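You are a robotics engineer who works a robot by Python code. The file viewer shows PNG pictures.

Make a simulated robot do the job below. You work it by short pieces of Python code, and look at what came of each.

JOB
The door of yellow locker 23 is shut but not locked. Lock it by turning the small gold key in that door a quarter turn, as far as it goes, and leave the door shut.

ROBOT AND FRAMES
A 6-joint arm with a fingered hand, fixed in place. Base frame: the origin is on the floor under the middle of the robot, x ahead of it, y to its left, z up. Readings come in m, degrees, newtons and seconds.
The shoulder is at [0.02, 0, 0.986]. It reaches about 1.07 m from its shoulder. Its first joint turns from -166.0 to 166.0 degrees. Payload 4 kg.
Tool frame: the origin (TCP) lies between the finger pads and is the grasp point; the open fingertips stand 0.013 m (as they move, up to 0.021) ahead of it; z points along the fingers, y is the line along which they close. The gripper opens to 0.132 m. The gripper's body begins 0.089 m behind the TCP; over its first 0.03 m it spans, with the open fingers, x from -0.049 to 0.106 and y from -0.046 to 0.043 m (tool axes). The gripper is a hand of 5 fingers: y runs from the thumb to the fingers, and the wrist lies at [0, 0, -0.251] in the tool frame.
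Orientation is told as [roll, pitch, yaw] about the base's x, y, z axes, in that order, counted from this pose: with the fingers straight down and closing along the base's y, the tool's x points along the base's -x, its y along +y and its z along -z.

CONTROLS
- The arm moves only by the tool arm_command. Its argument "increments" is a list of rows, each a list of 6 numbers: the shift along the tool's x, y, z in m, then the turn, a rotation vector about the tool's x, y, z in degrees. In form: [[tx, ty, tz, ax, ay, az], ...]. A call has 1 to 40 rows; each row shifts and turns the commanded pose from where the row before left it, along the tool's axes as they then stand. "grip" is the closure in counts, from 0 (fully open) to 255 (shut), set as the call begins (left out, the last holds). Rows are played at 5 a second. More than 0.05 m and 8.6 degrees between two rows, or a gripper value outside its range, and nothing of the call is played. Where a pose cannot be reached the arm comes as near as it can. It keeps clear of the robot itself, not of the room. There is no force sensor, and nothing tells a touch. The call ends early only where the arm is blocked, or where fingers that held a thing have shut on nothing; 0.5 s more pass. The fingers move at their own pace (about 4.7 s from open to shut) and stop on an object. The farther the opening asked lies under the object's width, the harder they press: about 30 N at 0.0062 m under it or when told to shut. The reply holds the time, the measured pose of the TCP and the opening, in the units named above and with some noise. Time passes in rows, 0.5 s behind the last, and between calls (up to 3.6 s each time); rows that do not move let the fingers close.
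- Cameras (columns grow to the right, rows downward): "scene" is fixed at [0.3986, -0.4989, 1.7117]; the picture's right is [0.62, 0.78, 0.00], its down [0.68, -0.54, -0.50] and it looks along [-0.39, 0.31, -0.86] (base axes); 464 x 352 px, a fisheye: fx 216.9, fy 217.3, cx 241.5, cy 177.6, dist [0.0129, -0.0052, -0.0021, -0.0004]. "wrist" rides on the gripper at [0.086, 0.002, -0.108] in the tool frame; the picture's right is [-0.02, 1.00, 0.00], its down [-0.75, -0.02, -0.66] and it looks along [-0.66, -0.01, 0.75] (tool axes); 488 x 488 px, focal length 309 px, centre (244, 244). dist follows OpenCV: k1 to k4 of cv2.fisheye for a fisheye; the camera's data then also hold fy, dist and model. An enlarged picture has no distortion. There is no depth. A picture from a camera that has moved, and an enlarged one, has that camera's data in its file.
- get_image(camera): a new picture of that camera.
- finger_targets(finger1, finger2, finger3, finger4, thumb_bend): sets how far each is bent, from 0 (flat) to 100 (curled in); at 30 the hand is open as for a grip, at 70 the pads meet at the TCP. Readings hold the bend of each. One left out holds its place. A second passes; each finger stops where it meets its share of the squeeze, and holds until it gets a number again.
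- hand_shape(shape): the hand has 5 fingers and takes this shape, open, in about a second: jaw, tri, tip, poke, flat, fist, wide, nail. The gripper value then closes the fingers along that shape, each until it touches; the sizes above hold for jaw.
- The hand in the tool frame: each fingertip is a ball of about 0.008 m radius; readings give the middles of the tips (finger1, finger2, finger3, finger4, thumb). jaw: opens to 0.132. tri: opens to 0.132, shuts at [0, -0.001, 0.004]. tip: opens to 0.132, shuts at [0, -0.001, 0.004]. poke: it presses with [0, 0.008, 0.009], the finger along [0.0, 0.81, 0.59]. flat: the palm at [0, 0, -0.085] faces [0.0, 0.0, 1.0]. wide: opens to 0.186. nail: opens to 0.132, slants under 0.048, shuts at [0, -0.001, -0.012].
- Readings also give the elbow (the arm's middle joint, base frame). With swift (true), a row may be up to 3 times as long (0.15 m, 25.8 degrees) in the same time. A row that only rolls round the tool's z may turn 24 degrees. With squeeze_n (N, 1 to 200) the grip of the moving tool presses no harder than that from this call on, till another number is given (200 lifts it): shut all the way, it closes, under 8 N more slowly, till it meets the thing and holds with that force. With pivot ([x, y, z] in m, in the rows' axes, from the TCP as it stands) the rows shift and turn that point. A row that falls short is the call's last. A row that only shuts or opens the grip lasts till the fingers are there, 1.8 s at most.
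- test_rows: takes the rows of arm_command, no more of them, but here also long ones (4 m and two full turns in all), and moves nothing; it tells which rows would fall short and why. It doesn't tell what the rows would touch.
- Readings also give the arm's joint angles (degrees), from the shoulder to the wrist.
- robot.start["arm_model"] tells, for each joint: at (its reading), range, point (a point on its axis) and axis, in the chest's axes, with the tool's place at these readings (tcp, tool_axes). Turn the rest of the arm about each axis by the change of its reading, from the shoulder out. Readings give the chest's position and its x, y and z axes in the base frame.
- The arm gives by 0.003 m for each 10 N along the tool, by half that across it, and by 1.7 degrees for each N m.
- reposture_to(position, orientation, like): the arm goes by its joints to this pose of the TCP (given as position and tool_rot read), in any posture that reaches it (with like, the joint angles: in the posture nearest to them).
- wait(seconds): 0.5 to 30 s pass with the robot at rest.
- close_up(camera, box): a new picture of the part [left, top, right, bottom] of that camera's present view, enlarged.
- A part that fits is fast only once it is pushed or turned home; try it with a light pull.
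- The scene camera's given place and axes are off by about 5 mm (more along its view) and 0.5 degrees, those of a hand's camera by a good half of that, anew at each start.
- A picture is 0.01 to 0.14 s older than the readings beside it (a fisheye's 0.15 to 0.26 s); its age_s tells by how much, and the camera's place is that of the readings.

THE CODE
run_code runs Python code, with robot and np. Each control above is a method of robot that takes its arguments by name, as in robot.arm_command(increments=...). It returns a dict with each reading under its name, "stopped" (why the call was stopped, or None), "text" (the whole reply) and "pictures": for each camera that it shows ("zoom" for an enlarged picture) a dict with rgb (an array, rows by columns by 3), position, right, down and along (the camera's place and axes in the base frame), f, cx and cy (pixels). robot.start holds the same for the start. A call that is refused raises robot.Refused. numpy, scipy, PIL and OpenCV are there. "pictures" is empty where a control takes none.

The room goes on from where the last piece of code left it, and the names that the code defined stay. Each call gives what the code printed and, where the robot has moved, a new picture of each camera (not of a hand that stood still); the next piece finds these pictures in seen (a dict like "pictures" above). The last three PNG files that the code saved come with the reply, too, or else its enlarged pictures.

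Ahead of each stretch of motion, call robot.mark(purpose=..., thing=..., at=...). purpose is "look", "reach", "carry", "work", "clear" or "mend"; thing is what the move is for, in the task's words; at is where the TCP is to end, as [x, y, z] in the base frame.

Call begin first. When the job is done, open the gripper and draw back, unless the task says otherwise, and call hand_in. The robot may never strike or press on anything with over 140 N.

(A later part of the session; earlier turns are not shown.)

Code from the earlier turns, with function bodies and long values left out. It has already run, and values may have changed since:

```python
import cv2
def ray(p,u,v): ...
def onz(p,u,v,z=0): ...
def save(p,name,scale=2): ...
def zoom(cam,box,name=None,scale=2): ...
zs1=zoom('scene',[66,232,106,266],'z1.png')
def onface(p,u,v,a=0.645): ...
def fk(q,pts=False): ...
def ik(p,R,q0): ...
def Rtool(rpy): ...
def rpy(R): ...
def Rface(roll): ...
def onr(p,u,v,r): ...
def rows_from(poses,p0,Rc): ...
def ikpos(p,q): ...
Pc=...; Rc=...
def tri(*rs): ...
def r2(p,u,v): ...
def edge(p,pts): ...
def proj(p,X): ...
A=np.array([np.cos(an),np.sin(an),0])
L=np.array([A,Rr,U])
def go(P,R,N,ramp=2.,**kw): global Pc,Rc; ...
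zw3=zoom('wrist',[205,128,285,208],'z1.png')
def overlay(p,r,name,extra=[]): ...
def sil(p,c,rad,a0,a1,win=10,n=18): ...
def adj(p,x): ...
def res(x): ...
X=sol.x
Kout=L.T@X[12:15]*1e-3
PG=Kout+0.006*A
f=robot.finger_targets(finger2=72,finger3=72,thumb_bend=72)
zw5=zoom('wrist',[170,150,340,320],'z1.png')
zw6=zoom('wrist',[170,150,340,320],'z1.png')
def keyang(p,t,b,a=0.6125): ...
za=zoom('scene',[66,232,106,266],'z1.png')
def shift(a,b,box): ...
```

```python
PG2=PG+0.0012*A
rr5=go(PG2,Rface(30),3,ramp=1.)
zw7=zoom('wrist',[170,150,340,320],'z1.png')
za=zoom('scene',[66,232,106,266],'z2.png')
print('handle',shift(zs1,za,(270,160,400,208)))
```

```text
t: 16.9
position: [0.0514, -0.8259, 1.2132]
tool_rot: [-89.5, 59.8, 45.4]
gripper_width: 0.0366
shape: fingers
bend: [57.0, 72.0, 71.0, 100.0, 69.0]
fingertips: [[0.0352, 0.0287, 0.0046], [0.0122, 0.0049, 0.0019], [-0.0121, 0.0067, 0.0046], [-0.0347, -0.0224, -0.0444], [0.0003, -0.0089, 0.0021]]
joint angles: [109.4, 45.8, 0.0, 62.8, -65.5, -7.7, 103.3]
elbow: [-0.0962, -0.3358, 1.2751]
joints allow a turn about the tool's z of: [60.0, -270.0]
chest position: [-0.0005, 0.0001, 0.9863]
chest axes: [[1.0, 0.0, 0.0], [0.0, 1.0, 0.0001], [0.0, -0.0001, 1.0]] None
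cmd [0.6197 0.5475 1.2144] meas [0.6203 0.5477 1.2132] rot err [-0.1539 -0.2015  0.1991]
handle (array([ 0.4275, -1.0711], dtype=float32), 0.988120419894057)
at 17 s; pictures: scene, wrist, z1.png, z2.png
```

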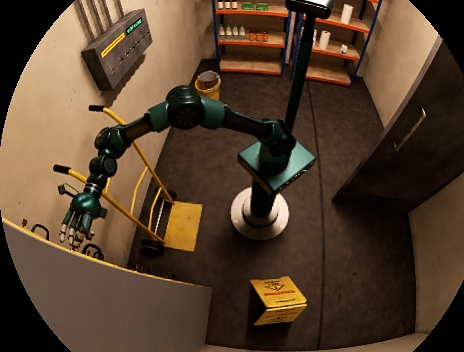

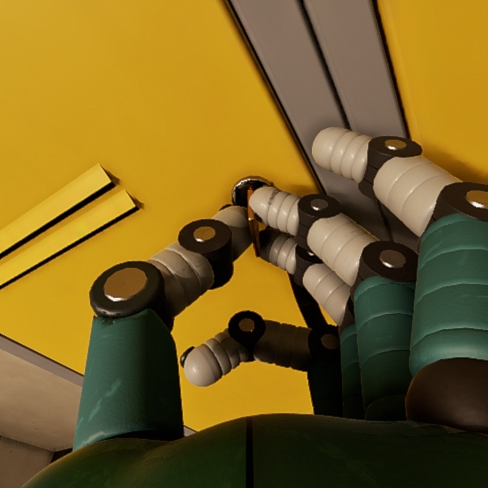

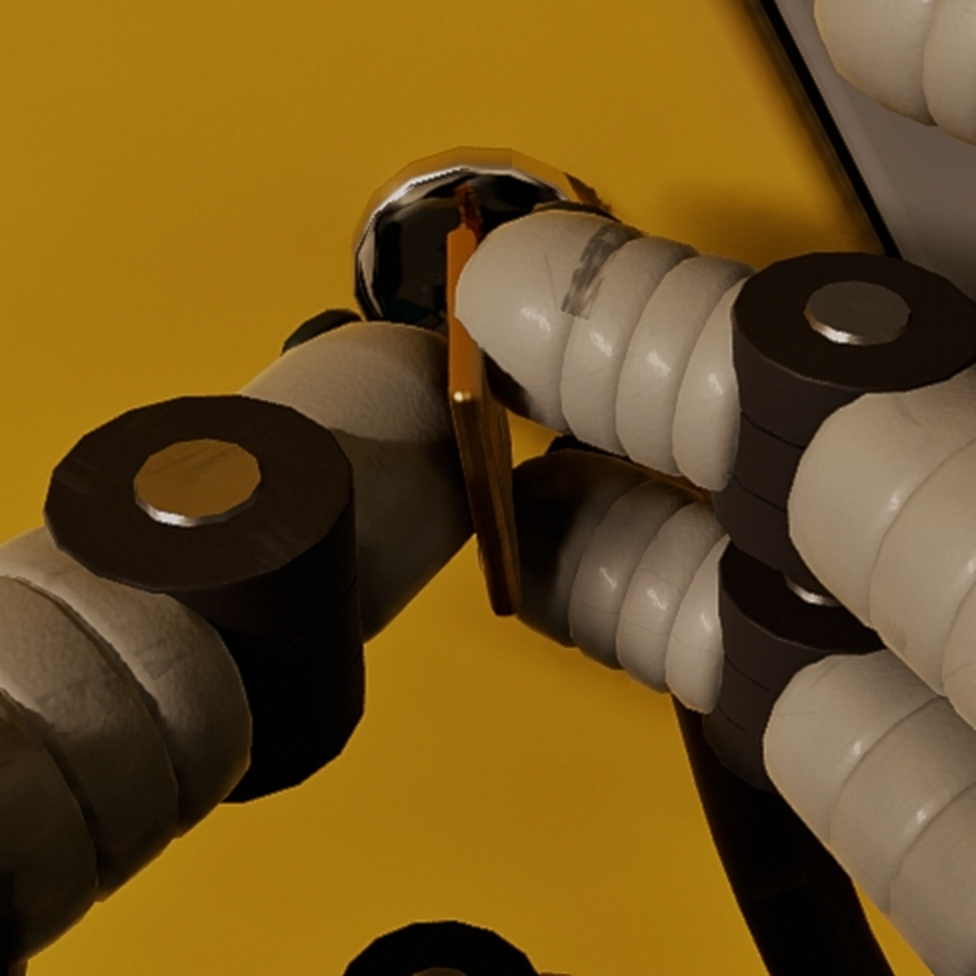

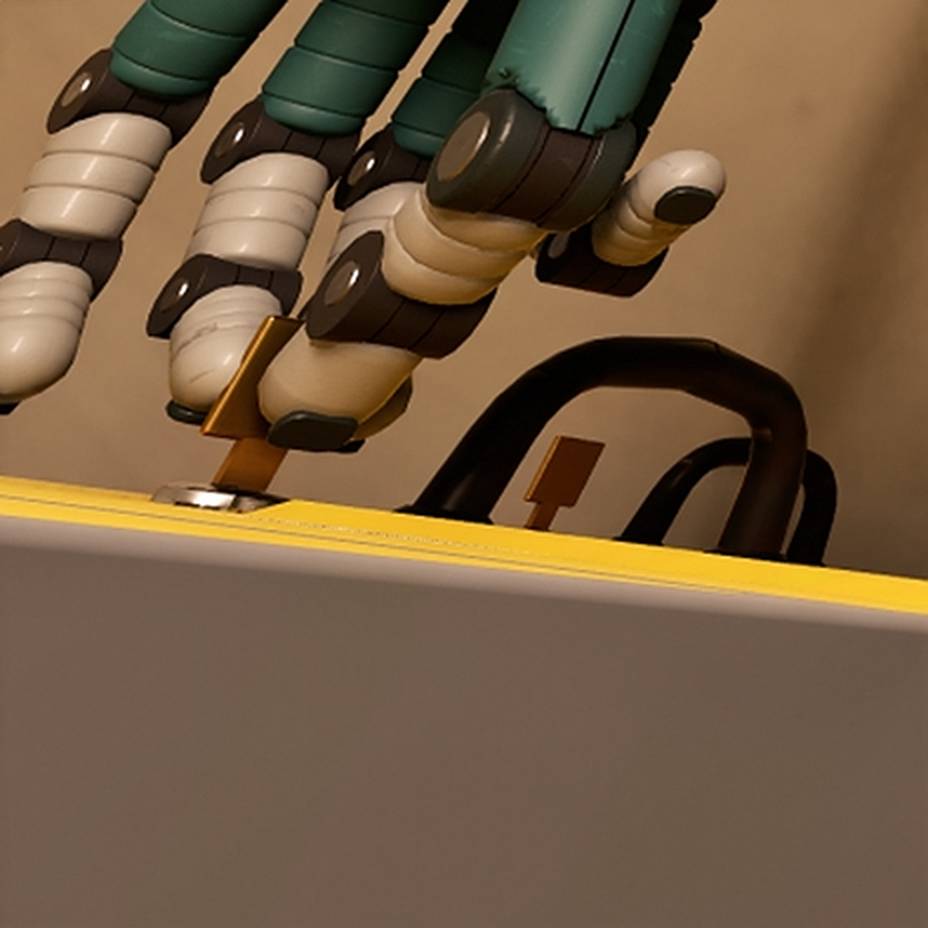

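```python
print(keyang(zw7,(464,396),(505,611)))
PG3=PG+0.002*A
for ang in (100,99,98.5,98,97,96,95):
    t=robot.test_rows(increments=rows_from([(PG3,Rface(ang))],Pc,Rc))['text']
    print(ang,t.split('\n')[0],ik(PG3,Rface(ang),rr5['joint angles'])[0][-1])
rr6=go(PG3,Rface(98),12)
zw8=zoom('wrist',[170,150,340,320],'z1.png')
za=zoom('scene',[66,232,106,266],'z2.png')
print('handle',shift(zs1,za,(330,160,400,208)))
```

```text
(21.5, array([0.6125, 0.547 , 1.2156]), 0.0207)
100 every row is in reach 171.99999999959846
99 every row is in reach 171.99999635346558
98.5 every row is in reach 171.8125822545666
98 every row is in reach 171.31258922381053
97 every row is in reach 170.31223904862702
96 every row is in reach 169.3118796321509
95 every row is in reach 168.31153388924557
t: 19.8
position: [0.0531, -0.8254, 1.2144]
tool_rot: [-89.9, -8.2, 44.9]
gripper_width: 0.0371
shape: fingers
bend: [57.0, 72.0, 71.0, 100.0, 68.0]
fingertips: [[0.0352, 0.0287, 0.0046], [0.0122, 0.0049, 0.0019], [-0.0119, 0.0072, 0.0031], [-0.0347, -0.0224, -0.0444], [0.0, -0.0091, 0.0013]]
joint angles: [109.3, 45.8, 0.0, 62.6, -65.4, -7.8, 171.5]
elbow: [-0.0983, -0.3347, 1.2755]
joints allow a turn about the tool's z of: [0.0, -340.0]
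chest position: [-0.0005, 0.0002, 0.9863]
chest axes: [[1.0, 0.0, 0.0], [0.0, 1.0, 0.0], [0.0, 0.0, 1.0]] None
cmd [0.6205 0.5475 1.2144] meas [0.6212 0.5461 1.2144] rot err [-0.0859  0.0988  0.2001]
handle (array([ 0.1289, -0.2555], dtype=float32), 0.9928527516441805)
at 20 s; pictures: scene, wrist, z1.png, z2.png
```

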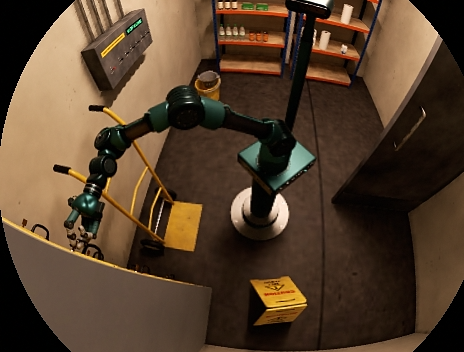

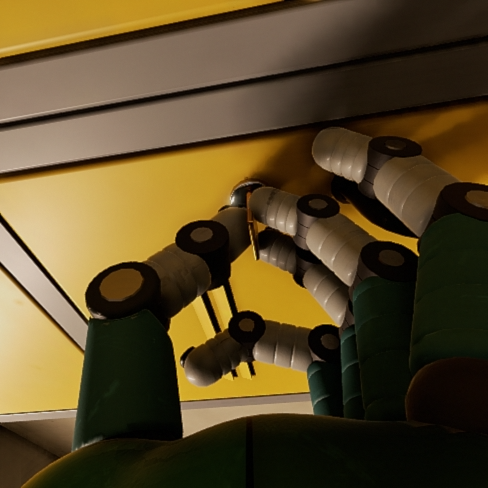

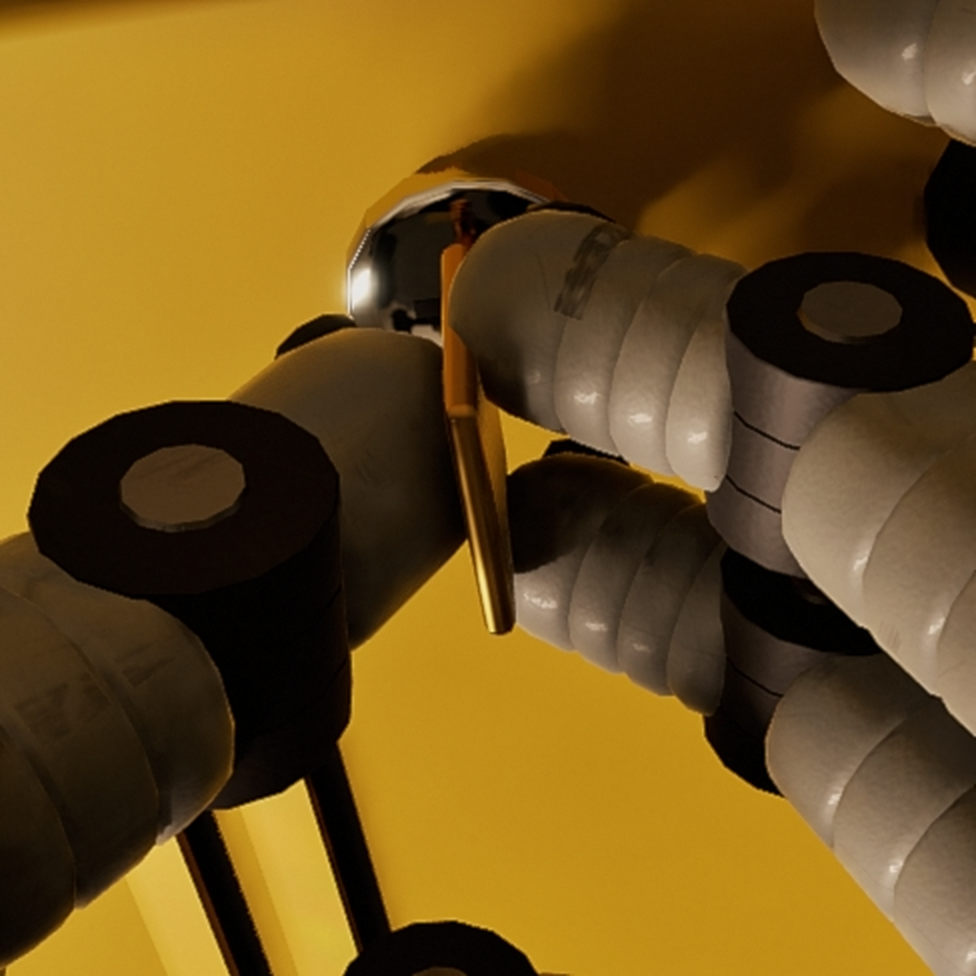

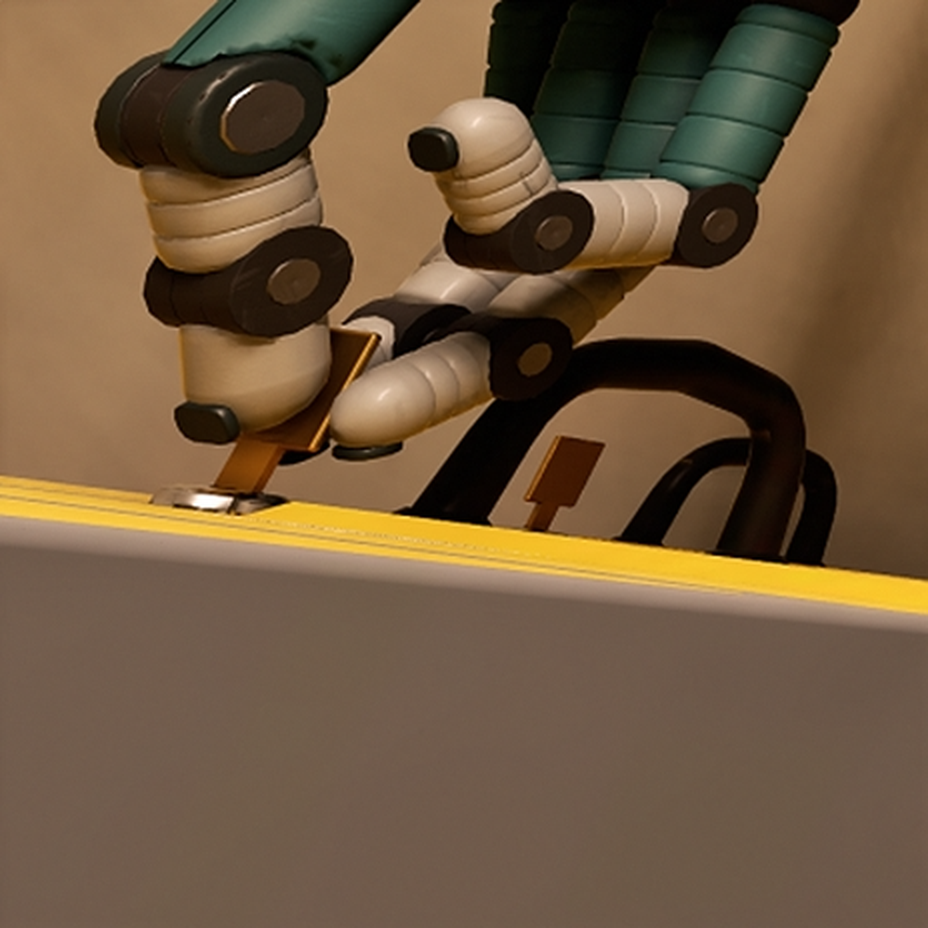

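```python
print(keyang(zw8,(461,414),(500,629)))
zw9=zoom('wrist',[225,210,280,265],'z1.png')
```

```text
(90.0, array([0.6125, 0.5475, 1.2144]), 0.0209)
at 20 s; pictures: z1.png
```

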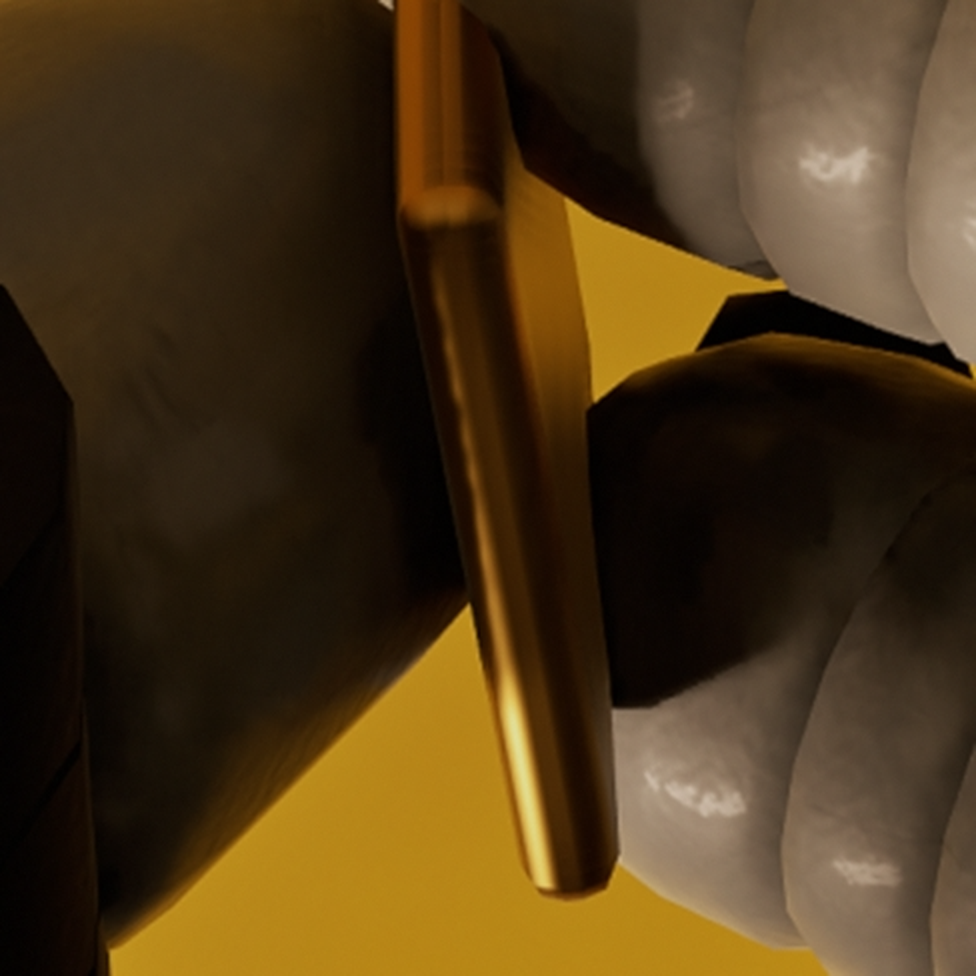

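```python
print(keyang(zw9,(452,212),(572,882)))
f=robot.finger_targets(finger2=70,finger3=73);print(f['text'])
zw10=zoom('wrist',[225,210,280,265],'z1.png')
```

```text
(90.1, array([0.6125, 0.5475, 1.2143]), 0.0211)
t: 20.8
position: [0.0503, -0.8249, 1.2163]
tool_rot: [-90.1, -7.9, 45.0]
gripper_width: 0.0354
shape: fingers
bend: [57.0, 70.0, 70.0, 100.0, 70.0]
fingertips: [[0.0352, 0.0287, 0.0046], [0.0125, 0.0075, 0.0042], [-0.0125, 0.0089, 0.0035], [-0.0347, -0.0224, -0.0444], [0.0002, -0.0068, 0.0037]]
joint angles: [109.3, 45.8, 0.0, 62.5, -65.5, -7.8, 171.4]
elbow: [-0.0983, -0.3347, 1.2755]
chest position: [-0.0005, 0.0003, 0.9863]
chest axes: [[1.0, 0.0, 0.0], [0.0, 1.0, -0.0001], [0.0, 0.0001, 1.0]]
at 21 s; pictures: scene, wrist, z1.png
```

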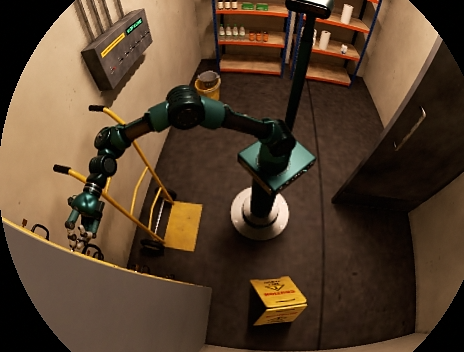

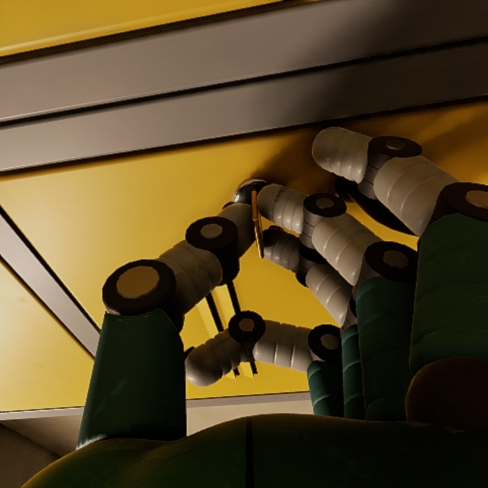

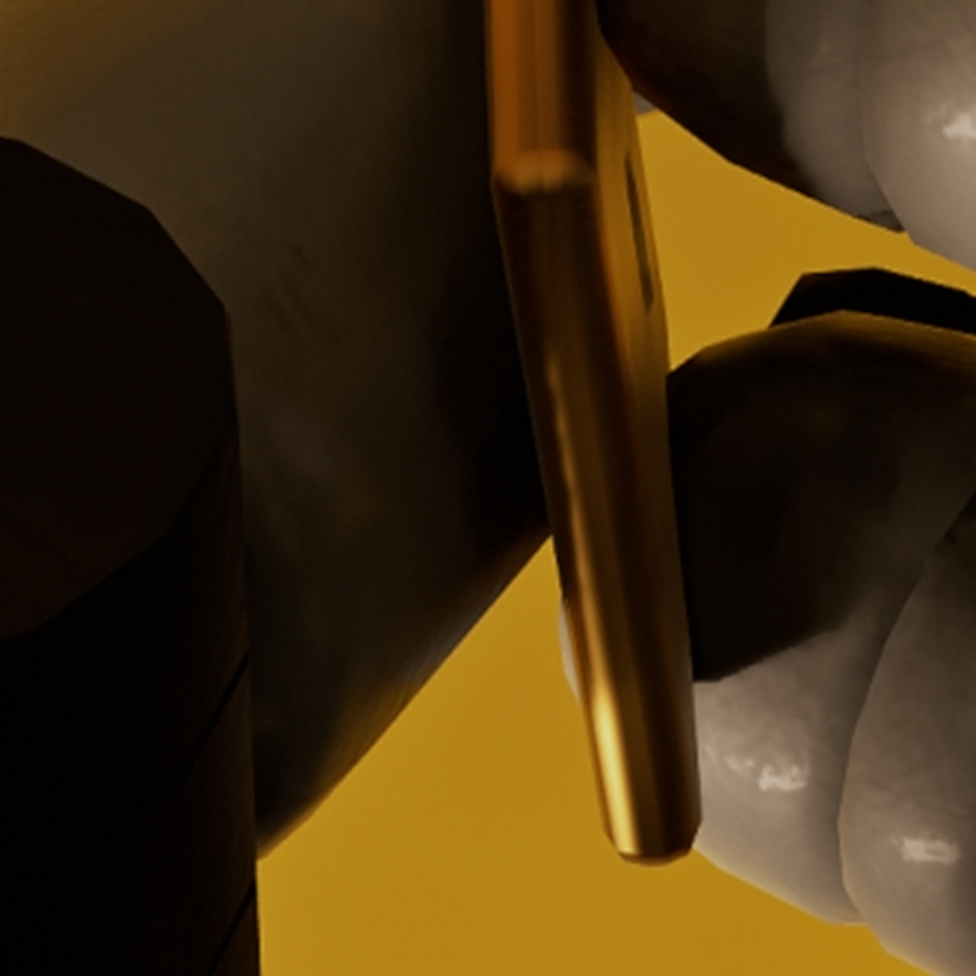

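```python
print(keyang(zw10,(545,175),(655,848)))
PE=PG-0.13*A
robot.mark(purpose='clear',thing='small gold key in the door of yellow locker 23',at=[float(x) for x in PE])
f=robot.finger_targets(finger2=63,finger3=63,thumb_bend=63);print(f['bend'],f['fingertips'])
assert max(f['bend'][1],f['bend'][2],f['bend'][4])<=66
rr7=go(PG-0.05*A,Rface(98),4)
rr8=go(PE,Rface(98),10,grip=0)
zw11=zoom('wrist',[190,70,290,170],'z1.png')
za=zoom('scene',[66,232,106,266],'z2.png')
print('handle',shift(zs1,za,(270,160,400,208)))
```

```text
(89.9, array([0.6125, 0.5476, 1.2144]), 0.021)
[57.0, 63.0, 63.0, 100.0, 62.0] [[0.0352, 0.0287, 0.0046], [0.0122, 0.0204, 0.0057], [-0.0118, 0.0203, 0.0051], [-0.0347, -0.0224, -0.0444], [-0.0008, -0.0212, 0.0029]]
t: 22.9
position: [0.0146, -0.7894, 1.2149]
tool_rot: [-89.9, -8.1, 44.8]
gripper_width: 0.0466
shape: fingers
bend: [57.0, 63.0, 63.0, 100.0, 63.0]
fingertips: [[0.0352, 0.0287, 0.0046], [0.0122, 0.0204, 0.0057], [-0.0118, 0.0203, 0.0051], [-0.0347, -0.0224, -0.0444], [-0.0008, -0.0212, 0.0029]]
joint angles: [113.8, 42.8, 0.0, 69.3, -70.1, -7.8, 167.4]
elbow: [-0.118, -0.3077, 1.2896]
joints allow a turn about the tool's z of: [0.0, -340.0]
chest position: [-0.0005, 0.0002, 0.9863]
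chest axes: [[1.0, 0.0, 0.0], [0.0, 1.0, 0.0], [0.0, 0.0, 1.0]] None
cmd [0.5685 0.5475 1.2144] meas [0.5685 0.5479 1.2149] rot err [-0.072   0.1979  0.1002]
t: 25.4
position: [-0.043, -0.7316, 1.2144]
tool_rot: [-89.8, -8.1, 44.8]
gripper_width: 0.1321
shape: jaw
bend: [29.0, 30.0, 30.0, 30.0, 28.0]
fingertips: [[0.0344, 0.0753, 0.0052], [0.012, 0.073, 0.0052], [-0.0122, 0.0737, 0.0049], [-0.035, 0.0739, 0.0059], [0.0007, -0.076, 0.0031]]
joint angles: [121.3, 39.6, 0.0, 77.3, -77.6, -6.2, 161.8]
elbow: [-0.147, -0.2761, 1.309]
joints allow a turn about the tool's z of: [10.0, -330.0]
chest position: [-0.0005, 0.0002, 0.9863]
chest axes: [[1.0, 0.0, 0.0], [0.0, 1.0, 0.0], [0.0, 0.0, 1.0]] None
cmd [0.4885 0.5475 1.2144] meas [0.4869 0.5477 1.2144] rot err [-0.172   0.1979  0.1003]
handle (array([-0.0161,  0.0013], dtype=float32), 0.9891516906197376)
at 25 s; pictures: scene, wrist, z1.png, z2.png
```

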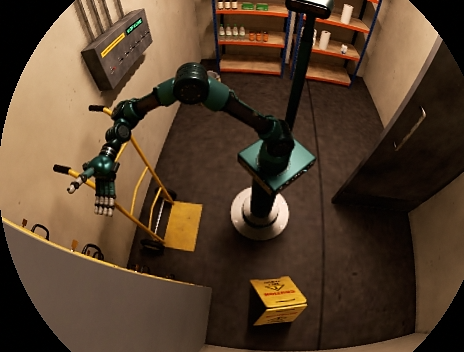

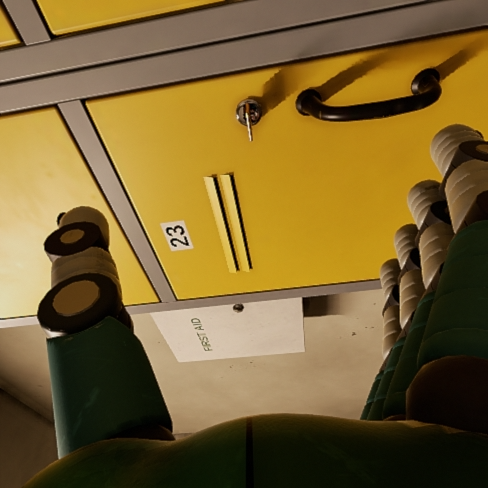

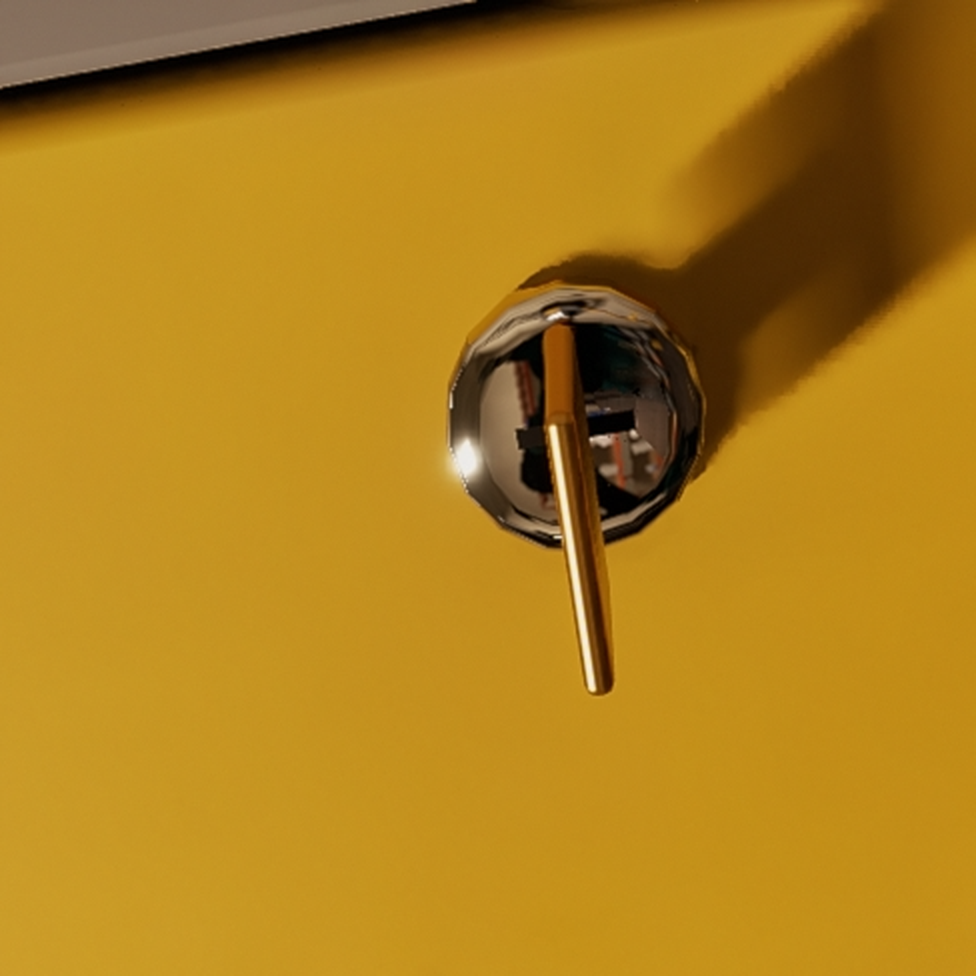

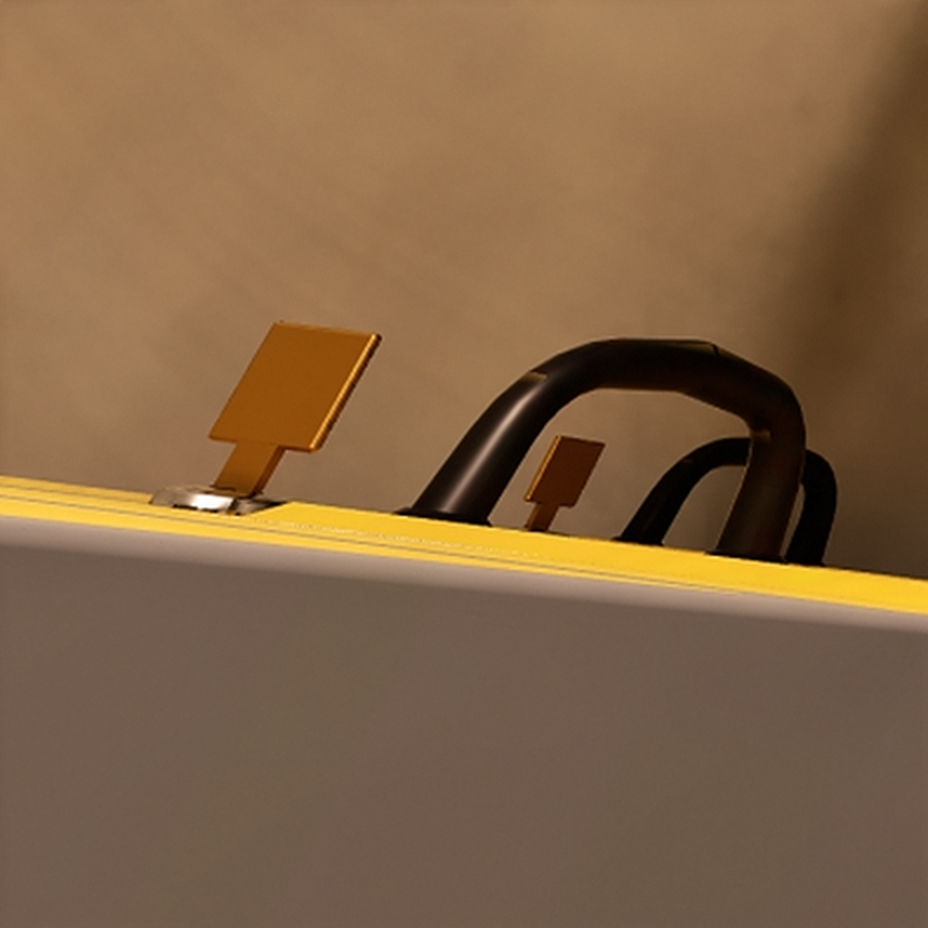

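```python
print(keyang(zw11,(562,422),(598,690)))
```

```text
(90.6, array([0.6125, 0.5476, 1.2135]), 0.0206)
at 25 s; pictures: none, as the robot has not moved
```

Request:
hand_in()

```text
Handed in.
```

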